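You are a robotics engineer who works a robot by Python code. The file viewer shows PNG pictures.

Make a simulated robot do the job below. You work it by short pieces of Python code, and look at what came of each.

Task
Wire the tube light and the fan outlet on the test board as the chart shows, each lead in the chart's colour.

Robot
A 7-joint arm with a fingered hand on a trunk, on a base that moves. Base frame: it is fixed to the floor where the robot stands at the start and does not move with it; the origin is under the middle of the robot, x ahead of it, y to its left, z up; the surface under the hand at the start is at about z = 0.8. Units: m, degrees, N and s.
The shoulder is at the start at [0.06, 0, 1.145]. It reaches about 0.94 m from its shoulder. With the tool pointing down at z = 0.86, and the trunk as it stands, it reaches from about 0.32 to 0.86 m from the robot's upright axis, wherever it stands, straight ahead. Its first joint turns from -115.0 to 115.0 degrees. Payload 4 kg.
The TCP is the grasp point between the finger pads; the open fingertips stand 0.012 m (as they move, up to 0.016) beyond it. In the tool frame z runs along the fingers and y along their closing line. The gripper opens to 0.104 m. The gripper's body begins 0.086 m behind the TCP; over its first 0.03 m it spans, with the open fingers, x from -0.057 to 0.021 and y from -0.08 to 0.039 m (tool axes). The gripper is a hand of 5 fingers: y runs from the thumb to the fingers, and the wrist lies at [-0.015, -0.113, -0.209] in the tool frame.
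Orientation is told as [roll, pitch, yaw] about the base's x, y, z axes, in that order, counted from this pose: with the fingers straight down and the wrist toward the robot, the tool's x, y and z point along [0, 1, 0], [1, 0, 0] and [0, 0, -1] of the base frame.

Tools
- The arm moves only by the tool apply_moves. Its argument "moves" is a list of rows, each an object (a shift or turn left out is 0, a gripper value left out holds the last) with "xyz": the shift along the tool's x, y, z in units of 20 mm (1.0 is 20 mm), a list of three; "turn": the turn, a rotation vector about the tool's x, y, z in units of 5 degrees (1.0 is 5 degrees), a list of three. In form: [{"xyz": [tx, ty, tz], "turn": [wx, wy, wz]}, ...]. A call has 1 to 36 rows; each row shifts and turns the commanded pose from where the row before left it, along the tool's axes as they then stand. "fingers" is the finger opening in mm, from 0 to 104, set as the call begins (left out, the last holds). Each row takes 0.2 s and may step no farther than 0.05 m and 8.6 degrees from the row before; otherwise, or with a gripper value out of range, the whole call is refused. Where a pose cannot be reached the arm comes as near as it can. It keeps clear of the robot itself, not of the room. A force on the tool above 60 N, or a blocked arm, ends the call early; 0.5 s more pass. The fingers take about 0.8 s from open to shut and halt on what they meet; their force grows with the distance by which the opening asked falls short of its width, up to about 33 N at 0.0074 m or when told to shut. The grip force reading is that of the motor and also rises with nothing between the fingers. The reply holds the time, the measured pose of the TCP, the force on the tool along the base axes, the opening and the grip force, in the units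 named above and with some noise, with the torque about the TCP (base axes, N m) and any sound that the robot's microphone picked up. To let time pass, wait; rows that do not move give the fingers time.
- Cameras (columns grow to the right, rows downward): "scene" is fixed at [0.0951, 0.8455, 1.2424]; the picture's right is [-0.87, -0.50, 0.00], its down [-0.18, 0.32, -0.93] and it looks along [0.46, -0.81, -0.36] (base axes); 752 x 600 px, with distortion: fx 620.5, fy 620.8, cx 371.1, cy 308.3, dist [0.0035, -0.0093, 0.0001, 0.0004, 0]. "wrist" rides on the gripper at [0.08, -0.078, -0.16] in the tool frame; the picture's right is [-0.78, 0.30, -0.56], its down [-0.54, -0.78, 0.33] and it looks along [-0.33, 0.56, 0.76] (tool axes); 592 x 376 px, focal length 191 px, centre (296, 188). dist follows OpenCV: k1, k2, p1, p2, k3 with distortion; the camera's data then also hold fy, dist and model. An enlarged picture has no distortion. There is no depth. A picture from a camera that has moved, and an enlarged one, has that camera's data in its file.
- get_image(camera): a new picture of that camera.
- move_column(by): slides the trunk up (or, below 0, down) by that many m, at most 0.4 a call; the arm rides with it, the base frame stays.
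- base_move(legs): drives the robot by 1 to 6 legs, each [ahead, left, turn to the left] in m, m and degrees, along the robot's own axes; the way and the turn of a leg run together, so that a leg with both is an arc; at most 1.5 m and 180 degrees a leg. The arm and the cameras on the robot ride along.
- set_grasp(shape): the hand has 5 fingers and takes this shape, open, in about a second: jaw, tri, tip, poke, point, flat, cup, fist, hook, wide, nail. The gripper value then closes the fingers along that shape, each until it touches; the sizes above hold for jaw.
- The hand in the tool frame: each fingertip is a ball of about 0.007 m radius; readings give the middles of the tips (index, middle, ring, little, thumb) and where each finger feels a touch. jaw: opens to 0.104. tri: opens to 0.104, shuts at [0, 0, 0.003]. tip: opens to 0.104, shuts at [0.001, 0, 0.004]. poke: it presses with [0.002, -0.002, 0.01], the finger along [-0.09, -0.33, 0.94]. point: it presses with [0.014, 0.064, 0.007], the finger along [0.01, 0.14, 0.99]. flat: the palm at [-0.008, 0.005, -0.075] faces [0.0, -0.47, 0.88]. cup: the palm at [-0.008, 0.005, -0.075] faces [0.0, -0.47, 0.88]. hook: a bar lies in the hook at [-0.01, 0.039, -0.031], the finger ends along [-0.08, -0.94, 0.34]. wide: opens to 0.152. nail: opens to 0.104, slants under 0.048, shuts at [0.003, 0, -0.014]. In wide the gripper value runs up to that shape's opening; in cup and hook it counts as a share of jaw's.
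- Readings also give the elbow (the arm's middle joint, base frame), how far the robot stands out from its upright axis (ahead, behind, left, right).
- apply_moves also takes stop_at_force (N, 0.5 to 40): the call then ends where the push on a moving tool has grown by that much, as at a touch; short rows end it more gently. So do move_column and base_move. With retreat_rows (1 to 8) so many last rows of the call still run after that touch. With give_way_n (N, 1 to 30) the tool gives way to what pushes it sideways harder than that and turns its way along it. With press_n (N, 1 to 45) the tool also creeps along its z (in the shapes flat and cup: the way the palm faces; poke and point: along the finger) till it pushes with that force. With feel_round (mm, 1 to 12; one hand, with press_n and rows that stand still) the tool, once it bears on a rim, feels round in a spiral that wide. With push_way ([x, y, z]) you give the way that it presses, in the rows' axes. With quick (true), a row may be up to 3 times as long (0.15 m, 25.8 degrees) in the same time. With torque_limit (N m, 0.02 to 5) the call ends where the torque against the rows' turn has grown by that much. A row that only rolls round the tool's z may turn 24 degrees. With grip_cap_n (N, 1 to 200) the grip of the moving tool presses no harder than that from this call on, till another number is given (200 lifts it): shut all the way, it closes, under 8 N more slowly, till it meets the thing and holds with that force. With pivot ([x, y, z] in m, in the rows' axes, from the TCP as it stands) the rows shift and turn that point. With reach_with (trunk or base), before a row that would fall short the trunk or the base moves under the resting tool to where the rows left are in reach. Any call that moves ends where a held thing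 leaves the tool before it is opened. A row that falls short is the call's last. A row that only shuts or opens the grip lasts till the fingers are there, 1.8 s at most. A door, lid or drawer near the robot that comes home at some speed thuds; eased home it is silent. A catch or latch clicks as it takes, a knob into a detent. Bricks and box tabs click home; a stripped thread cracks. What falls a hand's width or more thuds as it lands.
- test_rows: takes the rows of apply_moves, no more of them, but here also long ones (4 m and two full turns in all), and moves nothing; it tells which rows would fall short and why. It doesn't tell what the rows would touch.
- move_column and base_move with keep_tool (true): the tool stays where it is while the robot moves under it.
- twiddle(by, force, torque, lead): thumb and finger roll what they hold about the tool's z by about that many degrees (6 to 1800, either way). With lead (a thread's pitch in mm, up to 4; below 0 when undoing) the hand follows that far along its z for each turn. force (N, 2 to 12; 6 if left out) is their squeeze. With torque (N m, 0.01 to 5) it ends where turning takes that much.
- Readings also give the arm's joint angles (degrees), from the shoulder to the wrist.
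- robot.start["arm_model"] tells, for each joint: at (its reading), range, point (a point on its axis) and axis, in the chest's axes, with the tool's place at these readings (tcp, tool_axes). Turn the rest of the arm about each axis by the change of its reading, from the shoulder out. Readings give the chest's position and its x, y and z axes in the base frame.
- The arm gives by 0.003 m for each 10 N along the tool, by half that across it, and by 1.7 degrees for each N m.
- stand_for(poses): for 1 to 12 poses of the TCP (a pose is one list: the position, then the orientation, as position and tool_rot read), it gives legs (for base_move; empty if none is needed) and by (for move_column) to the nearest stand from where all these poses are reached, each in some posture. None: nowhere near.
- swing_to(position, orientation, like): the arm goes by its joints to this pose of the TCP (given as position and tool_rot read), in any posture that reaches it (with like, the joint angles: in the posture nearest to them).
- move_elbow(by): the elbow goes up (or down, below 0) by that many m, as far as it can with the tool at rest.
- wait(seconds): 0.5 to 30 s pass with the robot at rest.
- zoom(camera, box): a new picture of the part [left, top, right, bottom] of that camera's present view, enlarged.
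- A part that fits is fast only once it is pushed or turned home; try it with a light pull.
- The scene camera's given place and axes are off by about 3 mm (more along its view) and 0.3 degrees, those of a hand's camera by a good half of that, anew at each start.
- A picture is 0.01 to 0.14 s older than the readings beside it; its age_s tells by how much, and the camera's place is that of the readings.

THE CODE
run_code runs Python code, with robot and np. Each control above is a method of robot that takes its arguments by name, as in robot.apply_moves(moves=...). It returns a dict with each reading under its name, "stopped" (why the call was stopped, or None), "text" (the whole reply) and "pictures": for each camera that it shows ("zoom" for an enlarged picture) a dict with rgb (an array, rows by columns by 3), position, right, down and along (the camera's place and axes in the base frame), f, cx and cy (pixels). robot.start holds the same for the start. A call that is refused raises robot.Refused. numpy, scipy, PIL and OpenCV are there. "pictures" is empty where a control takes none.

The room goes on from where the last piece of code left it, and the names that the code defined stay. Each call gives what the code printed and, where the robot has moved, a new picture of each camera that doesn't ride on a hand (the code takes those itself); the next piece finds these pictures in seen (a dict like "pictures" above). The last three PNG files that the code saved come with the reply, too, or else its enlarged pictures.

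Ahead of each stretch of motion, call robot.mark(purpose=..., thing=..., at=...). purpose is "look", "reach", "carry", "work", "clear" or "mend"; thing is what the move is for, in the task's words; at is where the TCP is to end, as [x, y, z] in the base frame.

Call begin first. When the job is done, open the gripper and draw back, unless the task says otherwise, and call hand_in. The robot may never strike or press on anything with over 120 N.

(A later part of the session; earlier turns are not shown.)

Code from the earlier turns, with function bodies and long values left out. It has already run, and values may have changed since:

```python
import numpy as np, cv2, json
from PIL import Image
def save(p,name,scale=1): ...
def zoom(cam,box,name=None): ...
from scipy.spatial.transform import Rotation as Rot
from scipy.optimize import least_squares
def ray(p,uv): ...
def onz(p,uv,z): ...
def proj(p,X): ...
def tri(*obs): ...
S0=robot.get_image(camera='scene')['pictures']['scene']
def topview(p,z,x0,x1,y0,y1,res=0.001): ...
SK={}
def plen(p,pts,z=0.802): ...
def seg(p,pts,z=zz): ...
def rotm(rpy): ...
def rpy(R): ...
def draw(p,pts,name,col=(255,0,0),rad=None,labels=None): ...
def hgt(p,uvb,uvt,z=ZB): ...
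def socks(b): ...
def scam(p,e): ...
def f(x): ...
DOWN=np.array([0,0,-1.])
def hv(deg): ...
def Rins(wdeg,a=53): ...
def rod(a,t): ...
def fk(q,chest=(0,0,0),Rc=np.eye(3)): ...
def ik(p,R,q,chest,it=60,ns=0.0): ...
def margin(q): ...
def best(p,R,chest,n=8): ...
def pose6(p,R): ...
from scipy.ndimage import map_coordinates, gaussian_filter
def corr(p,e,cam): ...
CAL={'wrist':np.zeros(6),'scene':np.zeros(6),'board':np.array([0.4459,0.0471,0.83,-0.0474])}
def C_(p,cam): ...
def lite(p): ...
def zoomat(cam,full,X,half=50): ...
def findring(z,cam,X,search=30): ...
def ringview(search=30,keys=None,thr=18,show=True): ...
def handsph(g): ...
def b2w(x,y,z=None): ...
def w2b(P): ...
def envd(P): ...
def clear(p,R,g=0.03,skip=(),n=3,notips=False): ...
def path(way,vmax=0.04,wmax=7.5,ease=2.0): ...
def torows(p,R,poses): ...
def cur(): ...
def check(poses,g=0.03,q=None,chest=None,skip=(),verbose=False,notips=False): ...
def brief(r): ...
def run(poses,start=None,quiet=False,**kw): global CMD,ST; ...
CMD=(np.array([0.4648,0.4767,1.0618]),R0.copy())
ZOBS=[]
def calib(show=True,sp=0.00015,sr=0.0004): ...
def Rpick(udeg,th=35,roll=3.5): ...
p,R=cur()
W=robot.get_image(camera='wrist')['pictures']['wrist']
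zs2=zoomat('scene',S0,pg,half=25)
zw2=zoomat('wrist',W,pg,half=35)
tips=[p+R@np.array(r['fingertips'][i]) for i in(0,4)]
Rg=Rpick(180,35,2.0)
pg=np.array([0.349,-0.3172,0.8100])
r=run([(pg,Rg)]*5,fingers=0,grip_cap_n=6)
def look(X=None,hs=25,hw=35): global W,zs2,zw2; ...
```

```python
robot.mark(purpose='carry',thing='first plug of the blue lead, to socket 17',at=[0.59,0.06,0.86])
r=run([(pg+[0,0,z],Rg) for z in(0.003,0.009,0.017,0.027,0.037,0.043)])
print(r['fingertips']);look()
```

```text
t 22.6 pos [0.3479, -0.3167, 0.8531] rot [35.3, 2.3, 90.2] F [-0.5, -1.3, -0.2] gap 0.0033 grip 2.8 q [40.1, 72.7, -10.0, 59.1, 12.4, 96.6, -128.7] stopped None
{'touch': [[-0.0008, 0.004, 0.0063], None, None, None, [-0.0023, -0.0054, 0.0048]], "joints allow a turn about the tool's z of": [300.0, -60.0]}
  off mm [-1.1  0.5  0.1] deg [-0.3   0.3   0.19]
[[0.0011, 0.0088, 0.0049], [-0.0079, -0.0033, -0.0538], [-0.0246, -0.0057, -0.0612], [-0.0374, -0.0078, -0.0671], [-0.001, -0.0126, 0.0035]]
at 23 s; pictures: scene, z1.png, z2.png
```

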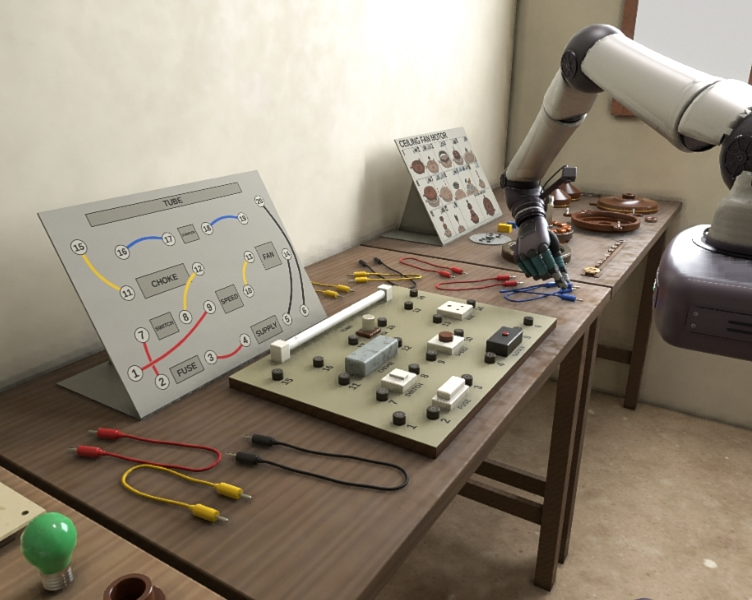

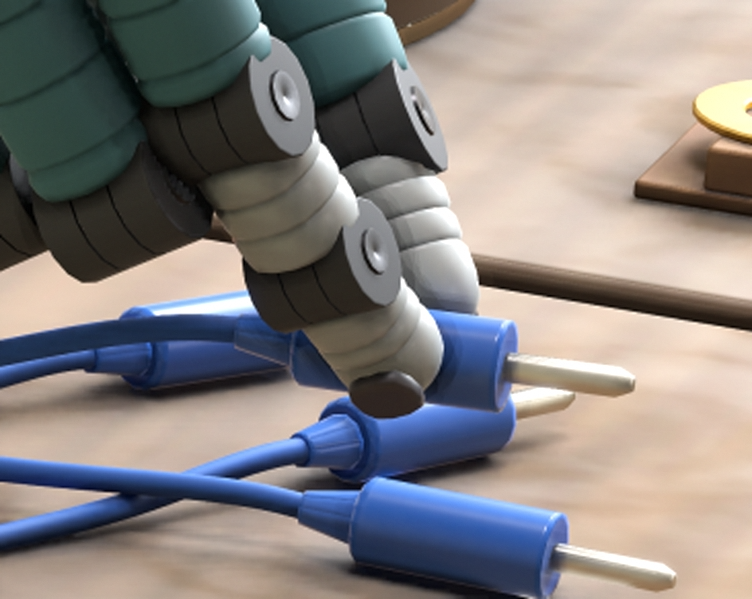

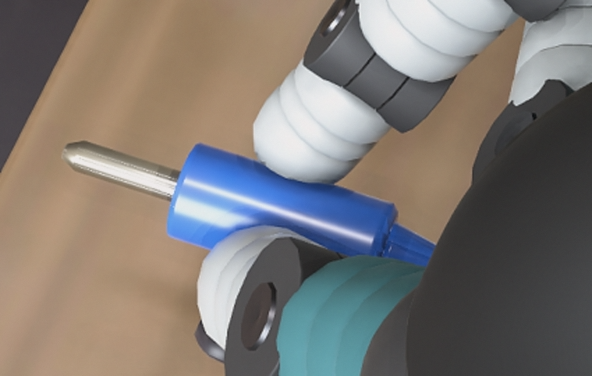

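```python
def plugpts(T,d,o,body=(17,41),pinr=(3,14)):
    """silhouette samples: 3D point, 3D outward normal, kind"""
    v=T-0.02*d-o;v/=np.linalg.norm(v);n=np.cross(d,v);n/=np.linalg.norm(n);m=np.cross(n,d)  # m: away from camera
    P=[];N=[];K=[]
    for s in np.linspace(*pinr,8):
        for sg in(1,-1): P.append(T-s/1e3*d+sg*.002*n);N.append(sg*n);K.append(0)
    for s in np.linspace(*body,13):
        for sg in(1,-1): P.append(T-s/1e3*d+sg*.006*n);N.append(sg*n);K.append(1)
    front=np.sign(d@v)  # >0: pin points away from camera
    for a in np.radians([-65,-50,-35,35,50,65]):
        P.append(T-.016*d+.0057*(np.sin(a)*n-front*np.cos(a)*m*(-1 if False else 1)*-1*-1));N.append(d);K.append(2)
    for a in np.radians([-50,0,50]):
        P.append(T+.0008*(np.sin(a)*n+front*np.cos(a)*m));N.append(d);K.append(3)
    return np.array(P),np.array(N),np.array(K)
def plugpts(T,d,o,body=(17.5,40.5),pinr=(3,12)):
    v=T-0.02*d-o;v/=np.linalg.norm(v);n=np.cross(d,v);n/=np.linalg.norm(n);m=np.cross(n,d)
    P=[];N=[];K=[];fr=np.sign(d@v)
    for s in np.linspace(*pinr,8):
        for sg in(1,-1): P.append(T-s/1e3*d+sg*.002*n);N.append(sg*n);K.append(0)
    for s in np.linspace(*body,13):
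        for sg in(1,-1): P.append(T-s/1e3*d+sg*.006*n);N.append(sg*n);K.append(1)
    dv=d-v*(d@v);sd=np.sign(m@dv) if abs(m@dv)>1e-9 else 1   # side of the rim that sticks out toward the tip in the picture
    for a in np.radians([-62,-50,-38,38,50,62]):
        rad=np.sin(a)*n+sd*np.cos(a)*m
        P.append(T-.016*d+.0057*rad);N.append(dv/np.linalg.norm(dv)*np.cos(a)+n*np.sin(a)*abs(d@v));K.append(2)
    for a in np.radians([-40,0,40]):
        P.append(T+.0009*(np.sin(a)*n+sd*np.cos(a)*m));N.append(dv);K.append(3)
    return np.array(P),np.array(N),np.array(K)
def samp(img,uv): return np.stack([map_coordinates(img[...,c],[uv[...,1],uv[...,0]],order=1,mode='nearest') for c in range(3)],-1)
def iscol(c,col):
    r,g,b=c[...,0],c[...,1],c[...,2]
    return {'b':(b>r+25)&(b>g+15),'y':(r>b+55)&(g>b+45)&(g>0.62*r),'r':(r>g*1.7+10)&(r>b*1.5+10),'k':(c.max(-1)<105)&(c.max(-1)-c.min(-1)<22)}[col]
def fitplug(views,T,d,col,prior=None,wins=(2.5,1.5,0.9,0.6),name=None):
    """views: calibrated zoom pictures. prior(T,d)-> extra residuals. windows in mm"""
    imgs=[gaussian_filter(v['rgb'].astype(float),(0.8,0.8,0)) for v in views];T=np.array(T,float);d=np.array(d,float);d/=np.linalg.norm(d)
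    for w in wins:
        obs=[]
        for v,img in zip(views,imgs):
            P_,N,K=plugpts(T,d,v['position']);uv=proj(v,P_);nn=proj(v,P_+1e-4*N)-uv;nn/=np.linalg.norm(nn,axis=1)[:,None]
            ppm=v['f']/((T-v['position'])@v['along'])/1000;t=np.arange(-w*ppm,w*ppm+.1,.25)
            pts=uv[:,None]+t[None,:,None]*nn[:,None]
            a=samp(img,pts-1.0*nn[:,None]);b=samp(img,pts+1.0*nn[:,None]);gm=np.linalg.norm(a-b,axis=-1)
            ins=samp(img,pts-2.2*nn[:,None]);out=samp(img,pts+2.2*nn[:,None]);okb=iscol(ins,col)&~iscol(out,col)
            gm=np.where(((K==1)|(K==2))[:,None],gm*okb,gm)*np.exp(-.5*(t/(w*ppm*.8))**2)
            j=gm.argmax(1);ii=np.arange(len(j));H,Wd=img.shape[:2]
            ok=(gm[ii,j]>10)&(uv[:,0]>2)&(uv[:,0]<Wd-3)&(uv[:,1]>2)&(uv[:,1]<H-3);obs.append((pts[ii,j],nn,ok,ppm))
        e1=np.cross(d,[.3,.5,.8]);e1/=np.linalg.norm(e1);e2=np.cross(d,e1)
        def get(x): dd=d+(e1*x[3]+e2*x[4])/.03;return T+x[:3],dd/np.linalg.norm(dd)
        def f(x):
            T2,d2=get(x);r=[]
            for v,(q,nn,ok,ppm) in zip(views,obs):
                r.append((((proj(v,plugpts(T2,d2,v['position'])[0])-q)*nn).sum(1)/ppm/(w*.2))[ok])
            r.append(x/0.01)
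            if prior: r.append(prior(T2,d2))
            return np.concatenate(r)
        s=least_squares(f,np.zeros(5),x_scale=1e-3,loss='cauchy' if w<2 else 'soft_l1');T,d=get(s.x)
    if name:
        ims=[]
        for v,(q,nn,ok,ppm) in zip(views,obs):
            c=proj(v,T-0.018*d);k=220/(ppm*32)*1.0
            M=np.array([[k,0,250-k*c[0]],[0,k,220-k*c[1]]]);im=cv2.warpAffine(np.ascontiguousarray(v['rgb']),M,(500,440),flags=cv2.INTER_CUBIC)
            for u,o in zip(proj(v,plugpts(T,d,v['position'])[0]),ok): cv2.circle(im,tuple(int(round(x)) for x in M@np.r_[u,1]),1,(0,255,0) if o else (255,0,255),-1)
            ims.append(im)
        Image.fromarray(np.hstack(ims)).save(name)
    return T,d
def campose(Wp):
    """tool pose from the wrist picture's pose (less noisy than the reading)"""
    C=np.stack([Wp['right'],Wp['down'],Wp['along']],1);U,_,Vt=np.linalg.svd(C);C=U@Vt
    R=C@CT_R.T;return np.array(Wp['position'])-R@CT_P,R
CTS=[]
def addct(Wp):
    global CT_P,CT_R
    p,R=cur();C=np.stack([Wp['right'],Wp['down'],Wp['along']],1);CTS.append((R.T@(Wp['position']-p),R.T@C))
    CT_P=np.mean([c[0] for c in CTS],0);CT_R=Rot.from_matrix(np.array([c[1] for c in CTS])).mean().as_matrix()
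CTS+=[(np.array(x),np.array([[-0.7762,0.2963,-0.5565],[-0.5348,-0.7767,0.3323],[-0.3338,0.5556,0.7615]]).T) for x in[(0.0816,-0.0788,-0.1598),(0.081,-0.0784,-0.1587),(0.0801,-0.0793,-0.1594)]]
addct(W)
def inhand(col,guess=None,name='f.png',usescene=True,clicks=None):
    global W,zs2,zw2,HT,HD
    W=robot.get_image(camera='wrist')['pictures']['wrist'];addct(W);p,R=campose(W)
    T,d=(p+R@HT,R@HD) if guess is None else guess
    zw2=zoomat('wrist',W,T-0.018*d,half=48);views=[C_(zw2,'wrist')]
    if usescene: zs2=zoomat('scene',S0,T-0.018*d,half=50);views.append(C_(zs2,'scene'))
    if guess is not None: pr=None
    else: pr=lambda T2,d2:np.r_[(R.T@(T2-0.03*d2-p)-(HT-0.03*HD))/0.002,(R.T@d2-HD)/0.1]
    T,d=fitplug(views,T,d,col,prior=pr,name=name);HT,HD=R.T@(T-p),R.T@d
    print('tip in tool mm',HT*1000,'axis',HD,'a %.1f side %.1f'%(np.degrees(np.arctan2(HD[0],HD[2])),np.degrees(np.arcsin(HD[1]))),'at30',(HT-0.03*HD)*1000)
    return T,d
A,_=tri((C_(zs2,'scene'),(635,381)),(C_(zw2,'wrist'),(63,152)));print(A,_)
inhand('b',guess=(A,hv(180)),name='f0.png')
r=run([CMD]*6,fingers=0,grip_cap_n=12);print(r['fingertips'])
inhand('b',name='f1.png')
```

```text
[ 0.3169 -0.3181  0.8477] [0. 0.]
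tip in tool mm [23.0786 -1.5375 22.2501] axis [0.832  0.0198 0.5545] a 56.3 side 1.1 at30 [-1.8801 -2.132   5.6155]
t 24.2 pos [0.3476, -0.3169, 0.8532] rot [35.4, 2.2, 90.0] F [0.9, 0.3, 0.4] gap 0.0049 grip 5.5 q [40.2, 72.7, -10.0, 59.1, 12.4, 96.6, -128.7] stopped None
{'mean force': [-0.04, -0.06, -0.25], 'touch': [[0.0, 0.0053, 0.0049], None, None, None, [-0.0011, -0.0057, 0.0041]], "joints allow a turn about the tool's z of": [300.0, -60.0]}
  off mm [-1.4  0.3  0.2] deg [-0.2   0.4  -0.01]
[[0.0017, 0.009, 0.0044], [-0.0082, -0.0031, -0.0566], [-0.0244, -0.0054, -0.0636], [-0.0374, -0.0057, -0.0693], [-0.0002, -0.0111, 0.0027]]
tip in tool mm [23.0296 -1.1076 21.8302] axis [0.8335 0.0201 0.5522] a 56.5 side 1.2 at30 [-1.9743 -1.7116  5.264 ]
at 24 s; pictures: scene, f0.png, f1.png
```

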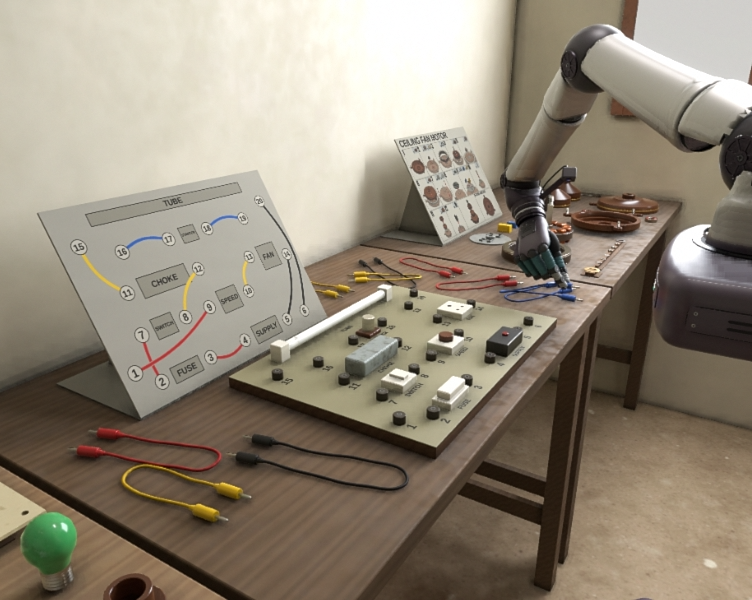

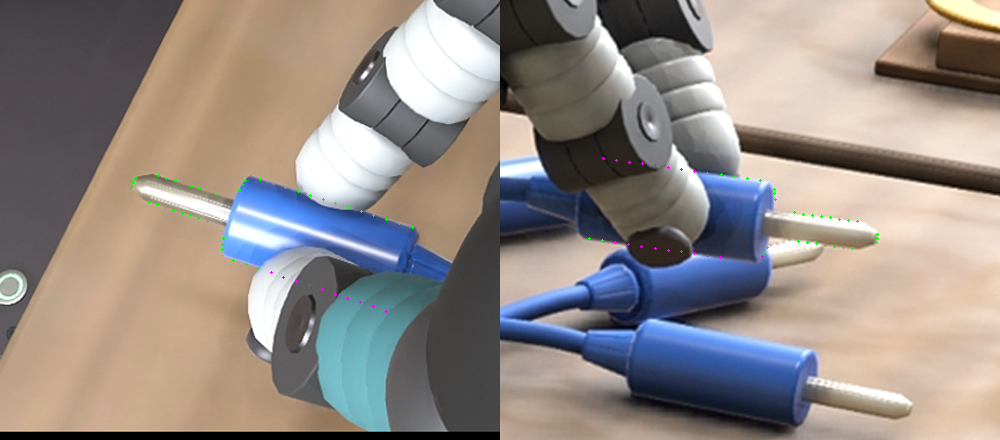

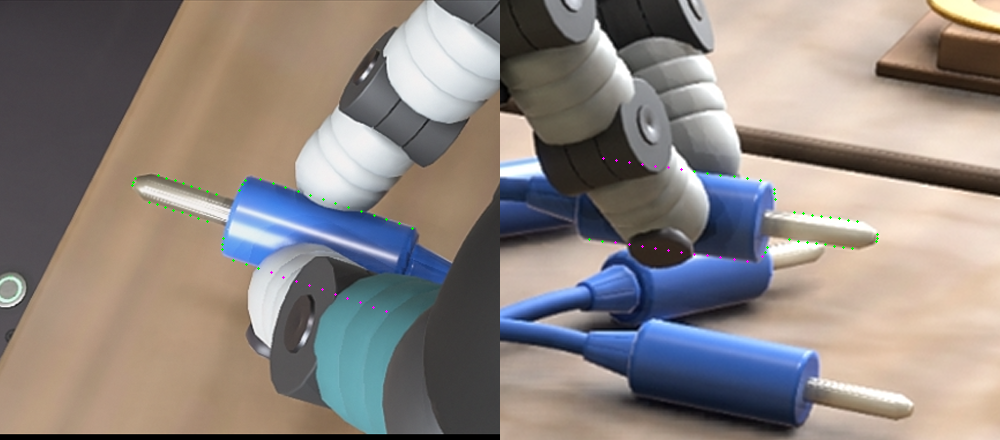

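```python
def Rplug(wdeg,lean=0.0):
    """hand pose that holds the plug pin-down (lean: rear tipped toward w by that many degrees)"""
    a=np.degrees(np.arctan2(HD[0],HD[2]));R=Rins(wdeg,a);d=R@HD
    ax=np.cross(d,DOWN);s=np.linalg.norm(ax)
    if s>1e-9: R=rod(ax/s,np.arcsin(s))@R
    return rod(hv(wdeg+90),np.radians(lean))@R
print(Rplug(0,20)@HD)
way=[CMD,(np.array([0.365,-0.33,0.98]),Rplug(0,65)),(np.array([0.385,-0.31,1.10]),Rplug(0,42)),(np.array([0.425,-0.19,1.135]),Rplug(0,28)),(np.array([0.445,-0.03,1.12]),Rplug(0,25))]
poses=path(way,vmax=0.028,ease=3);q=check(poses,g=0.012)
print(robot.test_rows(moves=torows(*CMD,poses))['text'])
r=run(poses)
z1=zoom('scene',[330,120,580,380],'z1.png')
inhand('b')
```

```text
[-0.342   0.     -0.9397]
rows 23 ik err 0.0001 margin 19 q end [  82.    7.   60.  118.   48.   57. -151.] clear (49.4, 'table', 'itip', 0) arm 0.173
every row is in reach
fingertips at the last pose, as now bent (base frame): [[0.446, -0.019, 1.115], [0.422, -0.03, 1.172], [0.433, -0.032, 1.187], [0.441, -0.032, 1.197], [0.447, -0.039, 1.117]]
t 30.0 pos [0.4457, -0.0276, 1.1194] rot [-31.1, 1.4, 90.5] F [-0.5, 0.3, -0.4] gap 0.0056 grip 5.4 q [39.4, 4.2, 14.6, 118.2, 52.3, 61.1, -154.5] stopped None
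{'touch': [[0.0, 0.0039, 0.0047], None, None, None, [-0.0015, -0.0061, 0.0039]], "joints allow a turn about the tool's z of": [100.0, -150.0]}
  off mm [ 0.7  2.4 -0.6] deg [-0.36  0.37  0.  ]
tip in tool mm [23.1681 -1.3399 21.5829] axis [0.8789 0.0045 0.477 ] a 61.5 side 0.3 at30 [-3.199  -1.4737  7.2734]
at 31 s; pictures: scene, z1.png, f.png
```

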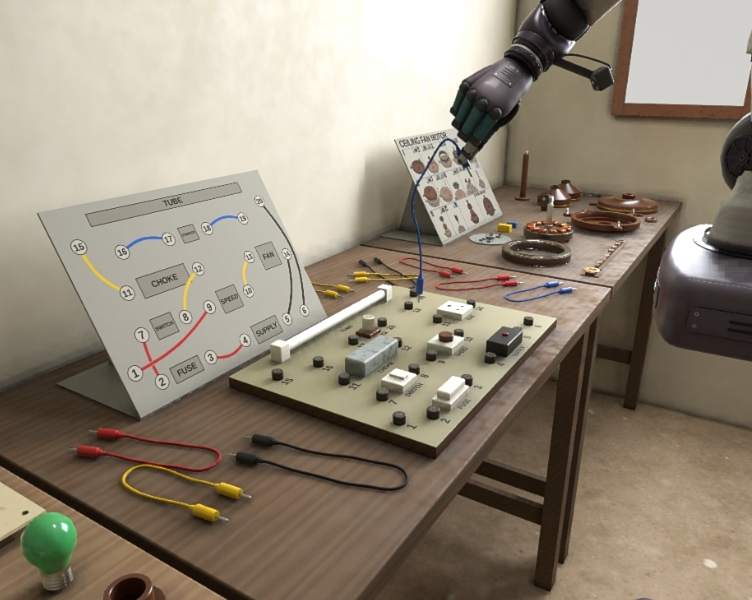

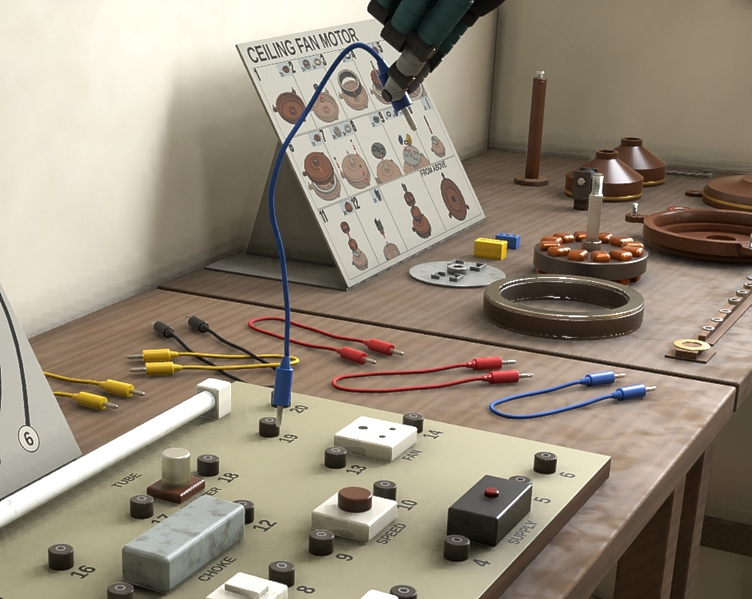

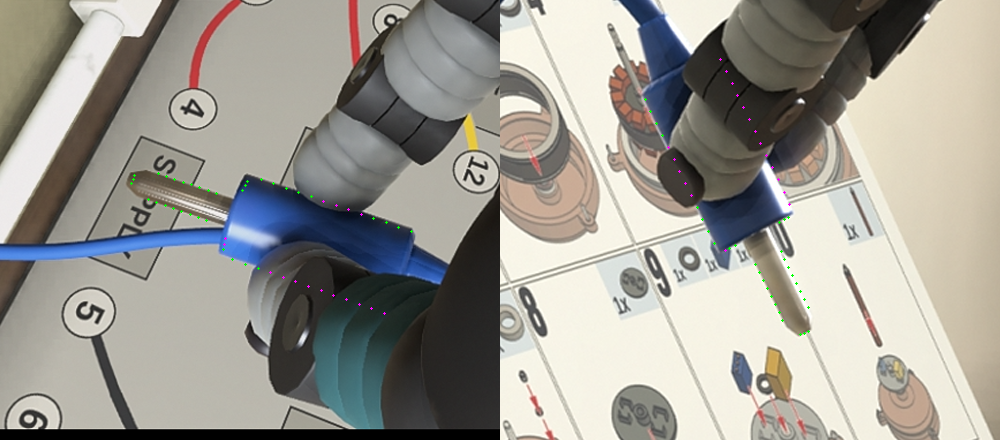

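```python
save(W,'w.png',2)
zh=zoom('scene',[385,240,465,320],'z1.png')
X=onz(C_(zh,'scene'),(376,440),0.87)
z1c=C_(z1,'scene')
o,d=ray(z1c,(279,431));pts=[o+d*t for t in np.arange(0.9,1.15,0.02)]
zw=zoomat('wrist',W,pts[7],half=60);draw(C_(zw,'wrist'),pts,'z2.png',labels=range(13));print(pts[7])
```

```text
[ 0.526  -0.0255  0.8658]
at 33 s; pictures: w.png, z1.png, z2.png
```

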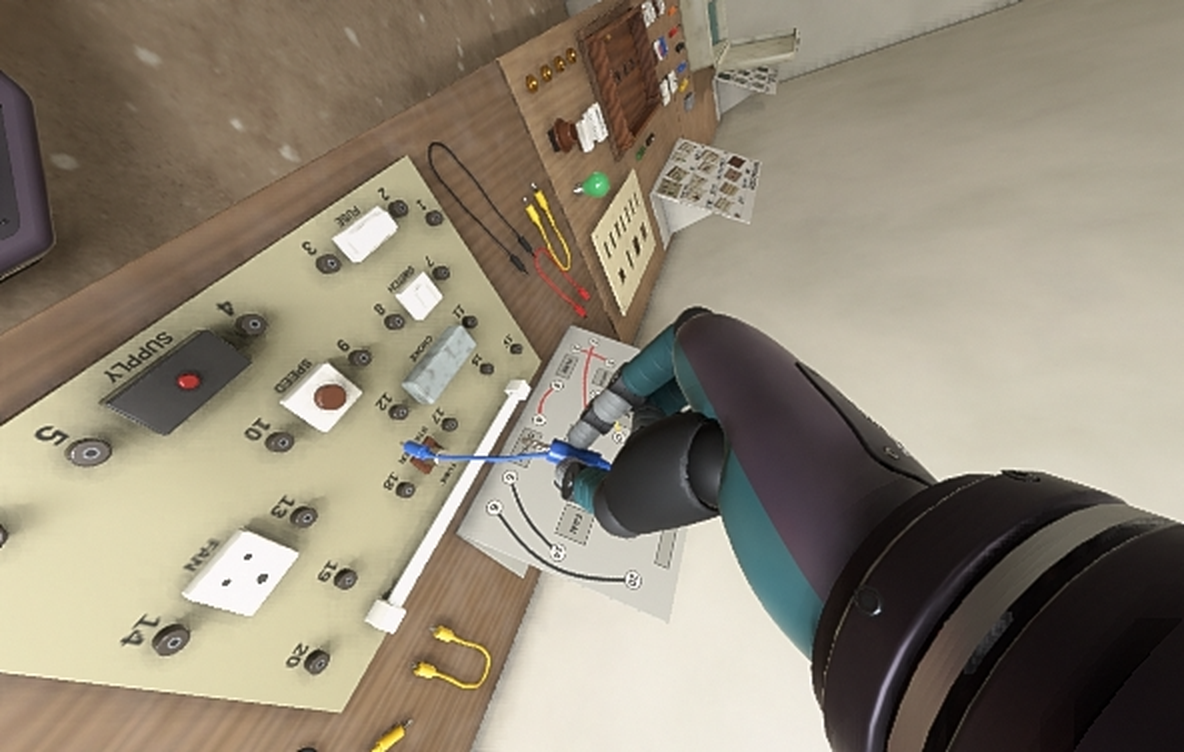

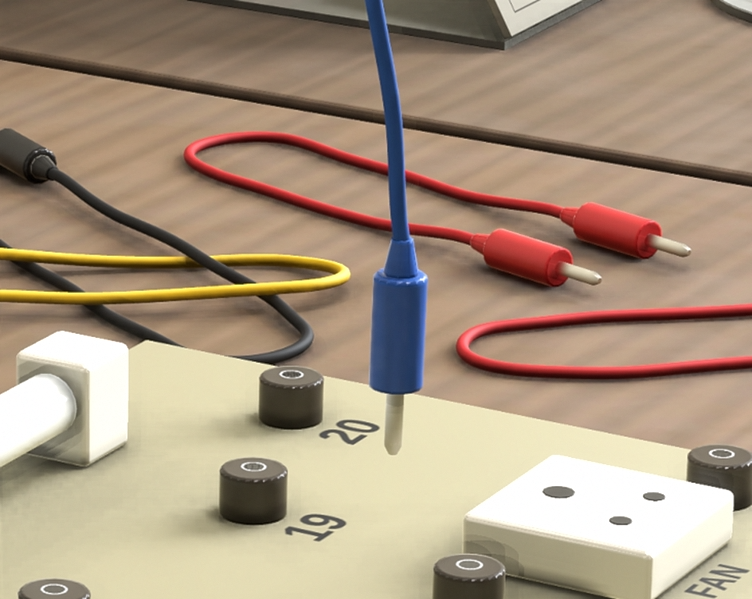

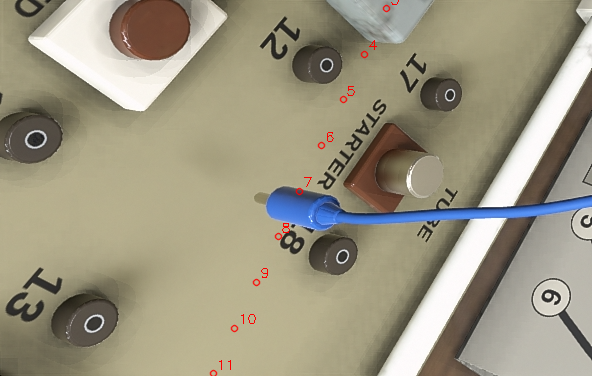

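```python
def findcol(z,col,near,rad=120):
    m=iscol(z['rgb'].astype(float),col).astype(np.uint8)
    dt=cv2.distanceTransform(cv2.morphologyEx(m,cv2.MORPH_CLOSE,np.ones((7,7),np.uint8)),cv2.DIST_L2,5)
    yy,xx=np.mgrid[:m.shape[0],:m.shape[1]];dt[np.hypot(xx-near[0],yy-near[1])>rad]=0
    k=dt>0.8*dt.max();return np.array([xx[k].mean(),yy[k].mean()])
def hanging(col,guess):
    Wp=robot.get_image(camera='wrist')['pictures']['wrist']
    a=C_(zoomat('scene',S0,guess,half=50),'scene');b=C_(zoomat('wrist',Wp,guess,half=60),'wrist')
    return tri((a,findcol(a,col,proj(a,guess))),(b,findcol(b,col,proj(b,guess),80)))
for i in range(3): Hc,e=hanging('b',np.array([0.52,-0.035,0.893]));print(Hc,e)
off=Hc-[0,0,0.029]-CMD[0];print('tip offset',off)
def hover(k,w,h,lean=0):
    R=Rplug(w,lean);return SK[k]+[0,0,h]-R@HT,R
td=np.array([0.495,-0.035,0.8185])-off
Rc=CMD[1]
way=[CMD,(td+[-0.002,0,0.012],Rc),(td+[0.022,0,-0.022],Rc),(td+[0.07,0.01,-0.075],Rplug(0,20)),(np.array([0.56,0.03,0.93]),Rplug(0,6)),hover(17,0,0.010)]
poses=path(way,vmax=0.018,ease=2.5);q=check(poses,g=0.012)
print(clear(*poses[-1],0.012));print(robot.test_rows(moves=torows(*CMD,poses))['text'])
r=run(poses)
z1=zoom('scene',[300,230,500,390],'z1.png')
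T,d=inhand('b');print('tip-socket',(T-SK[17])*1000,d)
```

```text
[ 0.5056 -0.0383  0.9069] [0. 0.]
[ 0.5057 -0.0384  0.9069] [0. 0.]
[ 0.5056 -0.0383  0.9068] [0.0001 0.0001]
tip offset [ 0.0606 -0.0083 -0.2422]
rows 21 ik err 0.0002 margin 2 q end [  53.   79.   50.  113.  -51.  -24. -107.] clear (7.2, 'supply', 'cam', 20) arm 0.083
[(7.2, 'supply', 'cam'), (22.4, 'starter', 'tip'), (30.8, 'choke', 'ipip')]
every row is in reach
fingertips at the last pose, as now bent (base frame): [[0.585, 0.071, 0.867], [0.535, 0.06, 0.904], [0.538, 0.058, 0.922], [0.539, 0.057, 0.936], [0.585, 0.05, 0.868]]
t 34.9 pos [0.4485, -0.0242, 1.0468] rot [-31.3, 1.4, 90.4] F [0.6, -0.6, -0.5] gap 0.0 grip 4.7 q [38.5, 13.4, 15.1, 122.9, 58.1, 51.2, -166.7] stopped stopped in row 8: the held thing left the tool; the commanded pose is now the measured one
{"joints allow a turn about the tool's z of": [90.0, -160.0], 'heard': 'thud', 'stopped in row 8': 'the held thing left the tool; the commanded pose is now the measured one'}
  off mm [-134.9875  -85.0746  175.4112] deg [-1.22 30.2  -0.05]
tip in tool mm [22.2505  0.1004 22.7105] axis [0.8765 0.0346 0.4802] a 61.3 side 2.0 at30 [-4.0445 -0.9362  8.3056]
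tip-socket [-151.6767  -84.9828  184.8384] [-0.4981  0.0081 -0.8671]
at 35 s; pictures: scene, z1.png, f.png
```

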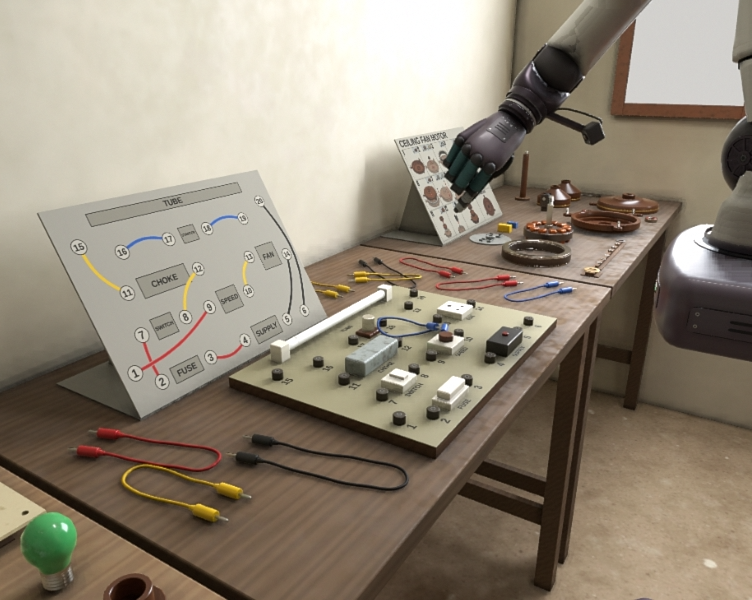

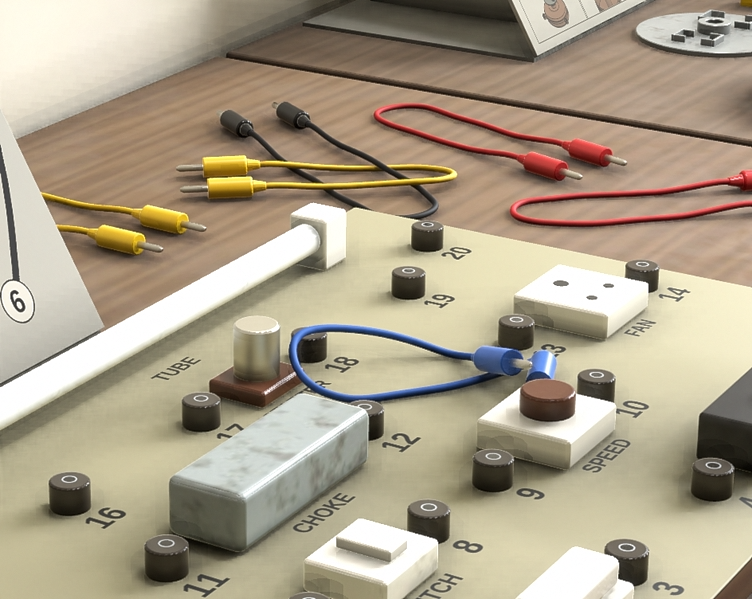

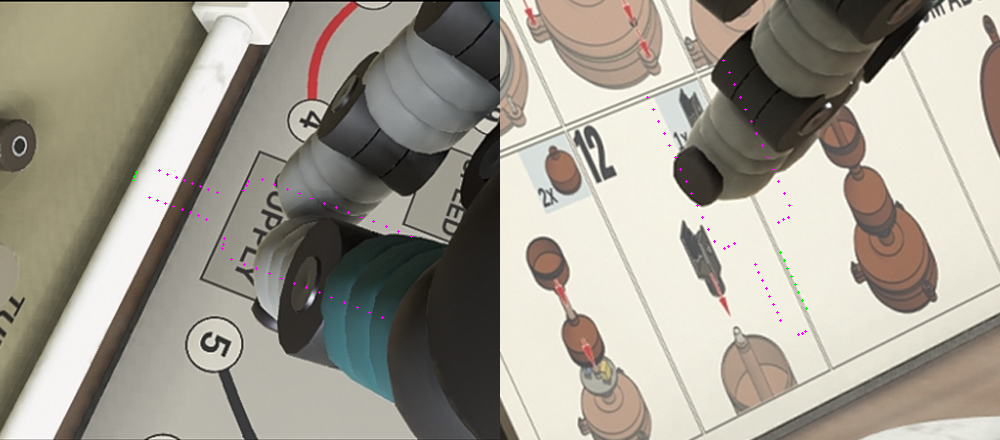

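```python
W=ringview(show=False);save(W,'w.png',2)
X=np.array([0.49,-0.035,0.83])
zs2=zoomat('scene',S0,X,half=45);save(zs2,'z1.png')
zw2=zoomat('wrist',W,X,half=55);save(zw2,'z2.png')
```

```text
at 35 s; pictures: w.png, z1.png, z2.png
```

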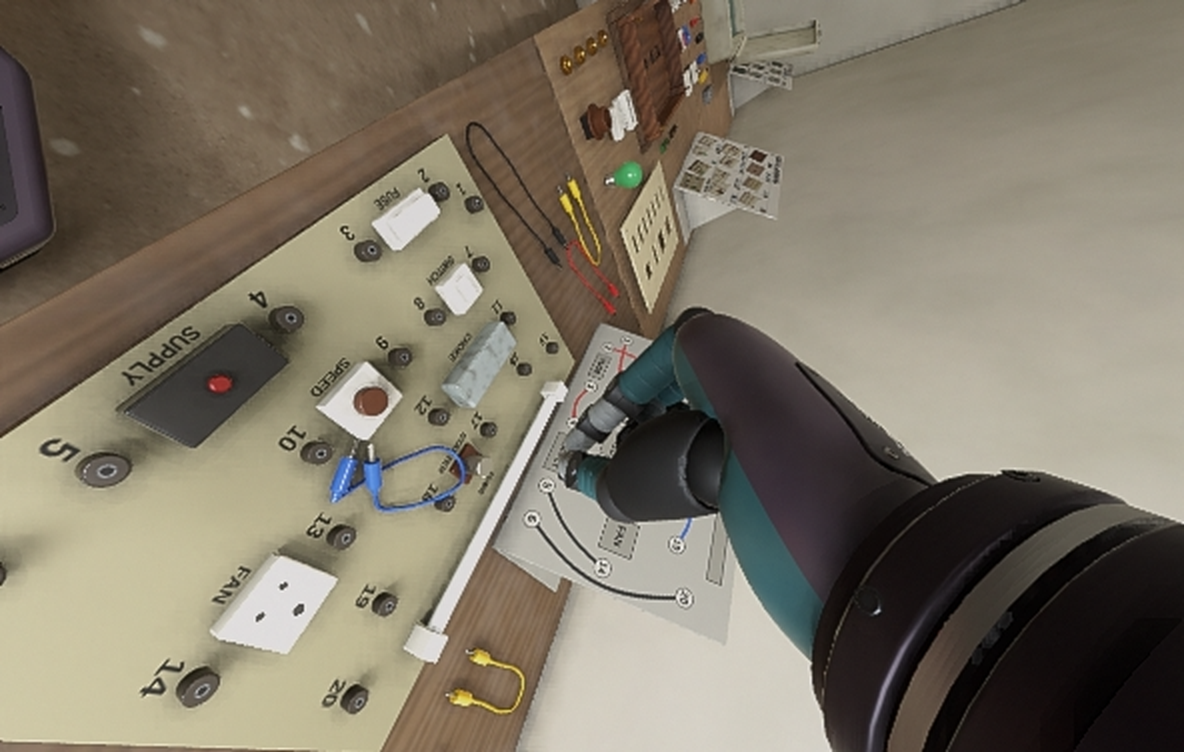

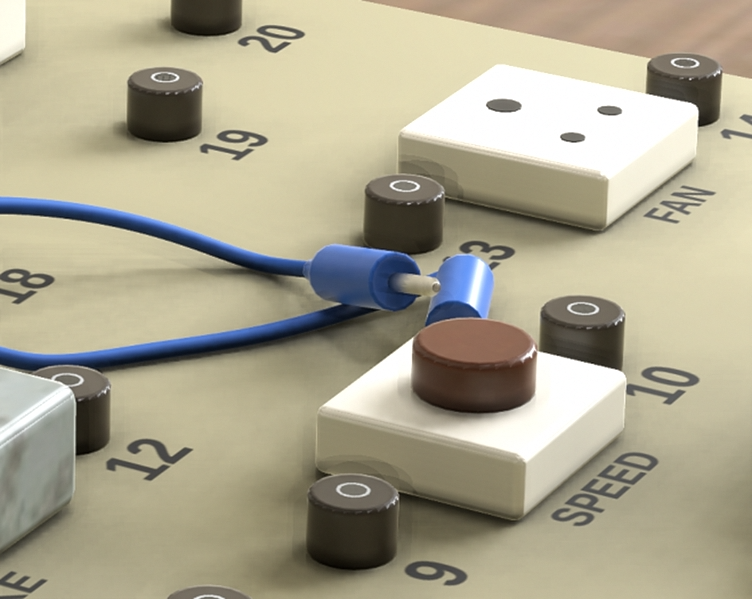

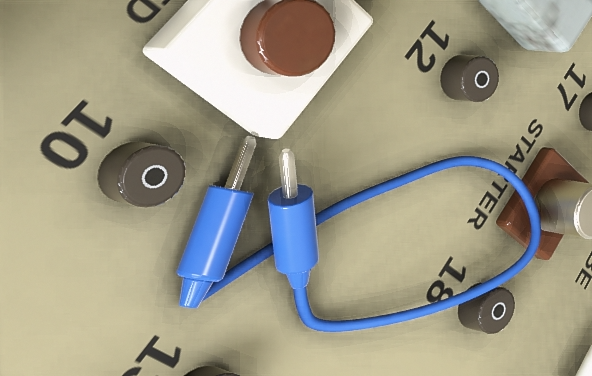

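```python
calib()
a=C_(zs2,'scene');b=C_(zw2,'wrist')
T2,e=tri((a,(436,286)),(b,(287,151)));B2,e2=tri((a,(362,277)),(b,(294,236)));print(T2,e,B2,e2)
T2,d2=fitplug([b,a],T2,T2-B2,'b',name='f0.png');print(T2,d2,np.degrees(np.arctan2(d2[1],d2[0])),T2-.03*d2)
T1=onz(b,(252,137),0.8235);B1=onz(b,(215,235),0.8247)
T1,d1=fitplug([b,a],T1,T1-B1,'b',name='f1.png');print(T1,d1,np.degrees(np.arctan2(d1[1],d1[0])),T1-.03*d1)
robot.mark(purpose='mend',thing='dropped blue lead',at=[float(v) for v in T2-.03*d2])
r=robot.set_grasp(shape='nail');ST=r;print(r['text'])
look(hs=40,hw=60)
```

```text
{'wrist': array([ 0.0026, -0.001 ,  0.0026,  0.0024, -0.0015,  0.0006]), 'scene': array([-0.0026,  0.0008,  0.0031,  0.0015, -0.0089,  0.    ]), 'board': array([ 0.4561,  0.0491,  0.8298, -0.0391])}
sd [0.23 0.29 0.33 0.3  0.4  0.48 0.61 0.31 0.25 0.1  0.49 0.22 0.2  0.28 0.3  0.52]
views [[-0.07 -0.03  0.07  0.67 -0.94 -0.05]
 [ 0.01  0.29 -0.13 -0.61 -0.22  0.1 ]
 [ 0.17  0.83  0.06 -0.38  0.71 -0.32]
 [-0.69 -0.98 -0.64  0.18 -0.27 -0.15]
 [ 0.19 -0.19  0.57  0.16  0.59  0.47]] tips [ 2.7 -0.4  0.  -1.6]
[ 0.4747 -0.029   0.8379] [0. 0.] [ 0.4986 -0.0461  0.8287] [0.0002 0.0002]
[ 0.4745 -0.029   0.8377] [-0.7863  0.5469  0.2876] 145.18009550893882 [ 0.498  -0.0454  0.829 ]
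[ 0.4703 -0.0282  0.8241] [-0.3534  0.9342  0.0491] 110.72036728445296 [ 0.4809 -0.0563  0.8226]
t: 35.9
position: [0.4494, -0.0246, 1.0462]
tool_rot: [-31.2, 1.3, 90.5]
wrist_force: [-0.4, -0.4, 0.3]
wrist_torque: [0.02, 0.02, 0.04]
finger_gap: 0.0937
grasp_force: 0.0
shape: nail
fingertips: [[-0.0002, 0.0513, 0.0043], [-0.0094, -0.0037, -0.0474], [-0.0251, -0.0069, -0.0565], [-0.0361, -0.0077, -0.0622], [-0.0007, -0.0558, 0.0016]]
joint angles: [38.5, 13.4, 15.1, 122.9, 57.9, 51.3, -166.5]
elbow: [0.1248, -0.0506, 1.4901]
trunk travel left (down, up): [-0.727, 0.263]
robot x, y, heading: [0.0004, 0.0027, 0.2]
stands out: [0.477, 0.276, 0.276, 0.276]
chest position: [0.0001, 0.0011, 1.1461]
chest axes: [[1.0, 0.0, -0.0009], [0.0, 1.0, -0.0003], [0.0009, 0.0003, 1.0]]
at 36 s; pictures: scene, f1.png, z1.png, z2.png
```

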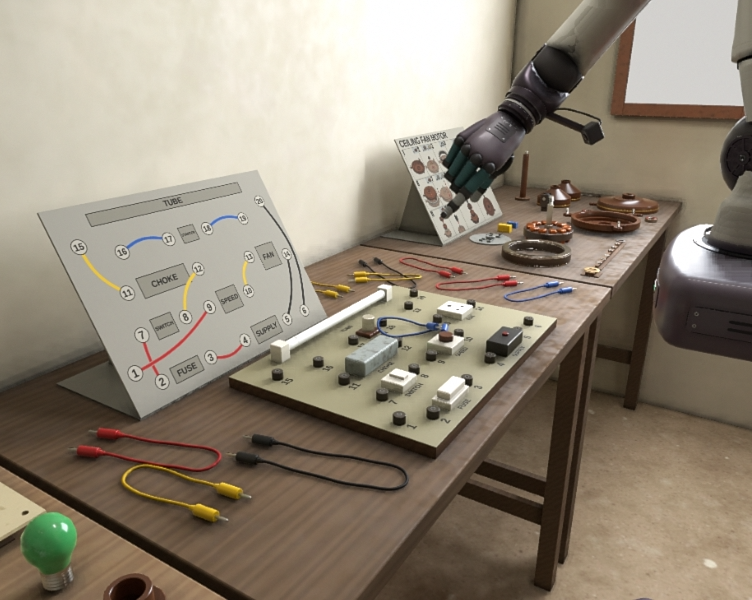

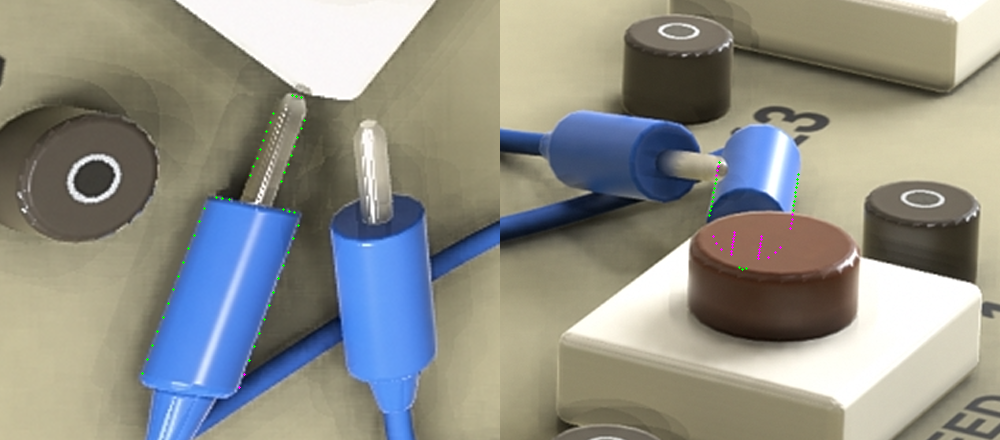

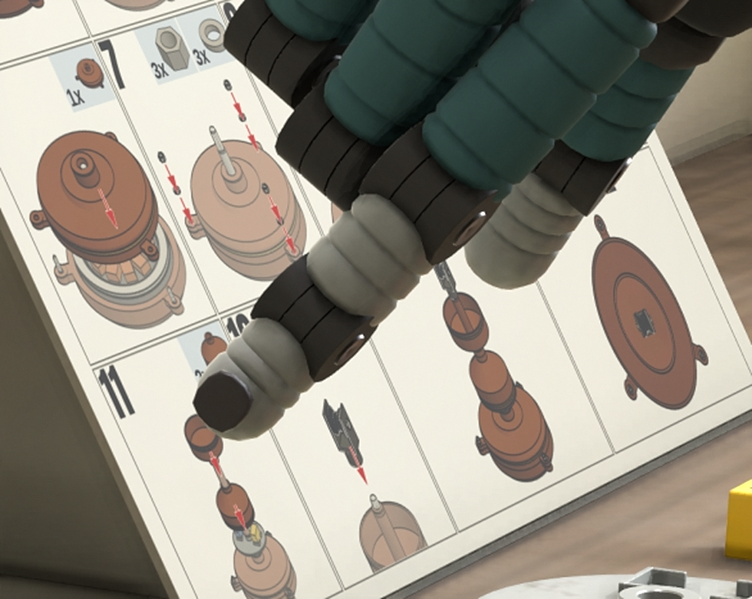

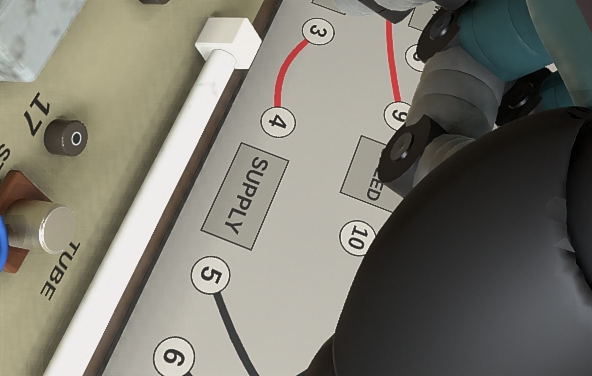

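```python
CMD=cur()
G2=T2-.03*d2
Rg=Rpick(145,30,0);pg=G2-Rg@np.array([0.002,0,-0.010])
poses=path([CMD,(pg+[0,0,0.045],Rg)]);q=check(poses,g=0.02)
r=run(poses,fingers=20);print(r['fingertips'])
look(hs=35,hw=45)
```

```text
rows 11 ik err 0.0001 margin 10 q end [ 35.  62.  18.  84.  31.  60. -90.] clear (33.1, 's10', 'ttip', 10) arm 0.156
t 40.9 pos [0.4941, -0.0426, 0.8647] rot [30.1, 0.0, 55.1] F [0.4, 0.1, -0.6] gap 0.0206 grip 0.0 q [24.6, 59.4, 1.3, 84.7, 45.8, 65.9, -99.5] stopped None
{"joints allow a turn about the tool's z of": [210.0, -90.0]}
  off mm [-1.2628  0.9032  0.3365] deg [0.06 0.08 0.1 ]
[[0.0032, 0.0172, -0.014], [-0.0094, -0.0037, -0.0474], [-0.0246, -0.0069, -0.0551], [-0.0361, -0.0076, -0.0604], [0.0025, -0.0181, -0.0156]]
at 41 s; pictures: scene, z1.png, z2.png
```

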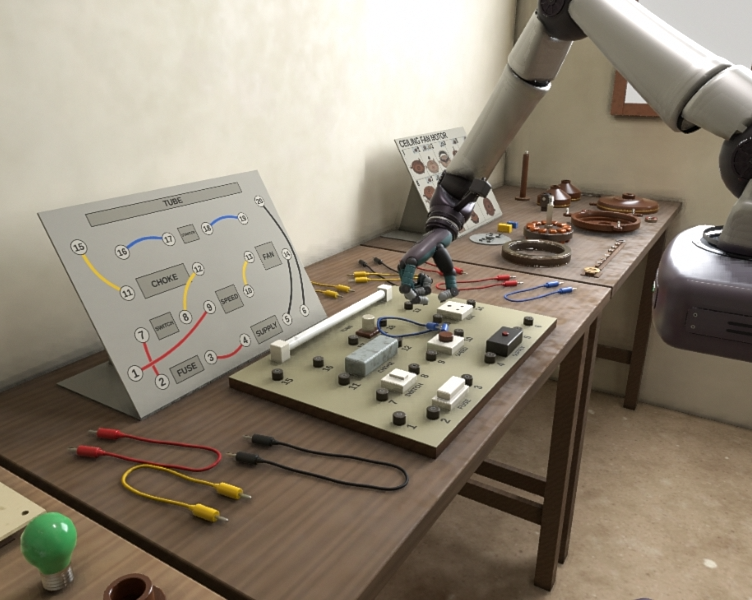

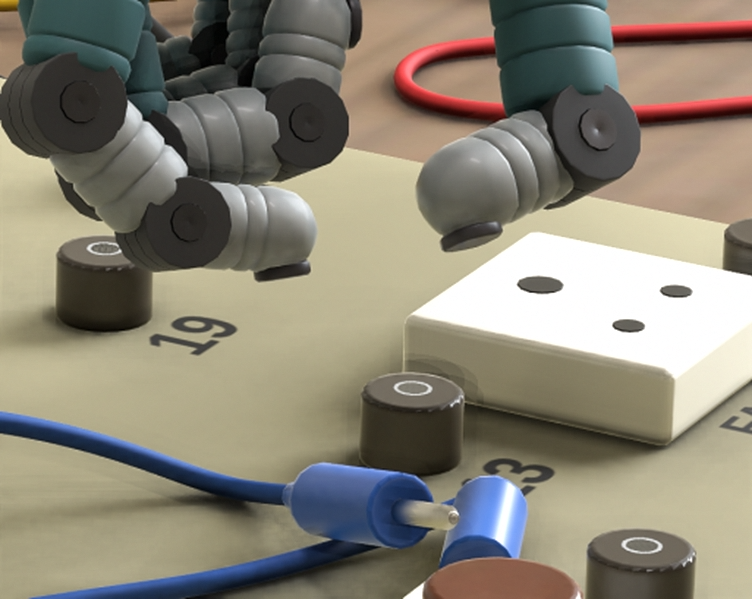

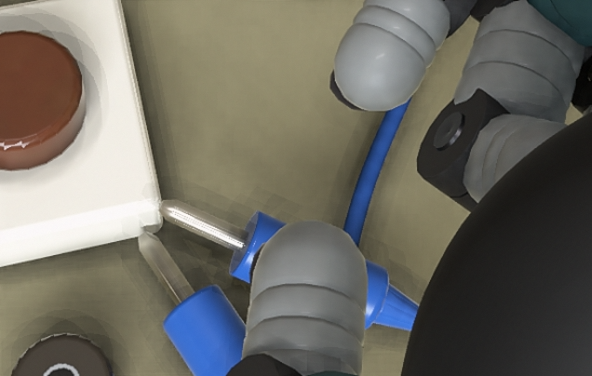

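```python
addct(W);p,R=campose(W);a=C_(zs2,'scene');b=C_(zw2,'wrist')
def tt(X): return R.T@(X-p)*1000
Xi,e=tri((a,(272,224)),(b,(382,63)));print('index ball',tt(Xi),e,'r',44/a['f']*((Xi-a['position'])@a['along'])*1000)
Xt,e=tri((a,(468,186)),(b,(308,277)));print('thumb ball',tt(Xt),e,'r',51/a['f']*((Xt-a['position'])@a['along'])*1000)
def onx(cam,uv,x):
    o,d=ray(cam,uv);t=(x-(R.T@(o-p))[0])/(R.T@d)[0];return tt(o+d*t)
print('view dir in tool',R.T@ray(a,(376,200))[1])
for n,uv,x in [('inail front',(310,268),.003),('inail back',(256,275),.003),('tnail front',(442,244),.003),('tnail back',(502,230),.003),('iDIP',(188,221),.010),('iPIP',(80,99),.011),('tIP',(597,128),.011),('mDIP',(310,122),-.003),('mPIP',(105,175),-.004)]:
    print(n,onx(a,uv,x))
print('mDIP',tt(tri((a,(310,122)),(b,(449,129)))[0]))
zz=zoomat('scene',S0,p+R@np.array([0,-0.03,-0.08]),half=110)
S=handsph(0.02);im=np.ascontiguousarray(zz['rgb']).copy();c=C_(zz,'scene')
for s in S:
    X=p+R@s[:3];uv=proj(c,X);cv2.circle(im,tuple(int(x) for x in uv),int(s[3]*c['f']/((X-c['position'])@c['along'])),(0,255,0),1)
Image.fromarray(im).save('t.png')
```

```text
index ball [  2.1192  16.9533 -13.805 ] [0.0007 0.0007] r 6.821210141285609
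thumb ball [  2.66   -18.2828 -14.3646] [0.0005 0.0005] r 8.009391563086233
view dir in tool [-0.8684 -0.4848 -0.1043]
inail front [ 3.     12.0356 -5.5422]
inail back [ 3.     21.526  -5.8916]
tnail front [  3.     -11.7289  -5.746 ]
tnail back [  3.     -22.7997  -6.3214]
iDIP [ 10.      34.6421 -15.0745]
iPIP [ 11.      48.6149 -36.1485]
tIP [ 11.     -39.0018 -18.7915]
mDIP [ -3.       3.0274 -28.9036]
mPIP [ -4.      39.6681 -25.9875]
mDIP [ -2.6779   3.9094 -29.3325]
at 41 s; pictures: t.png
```

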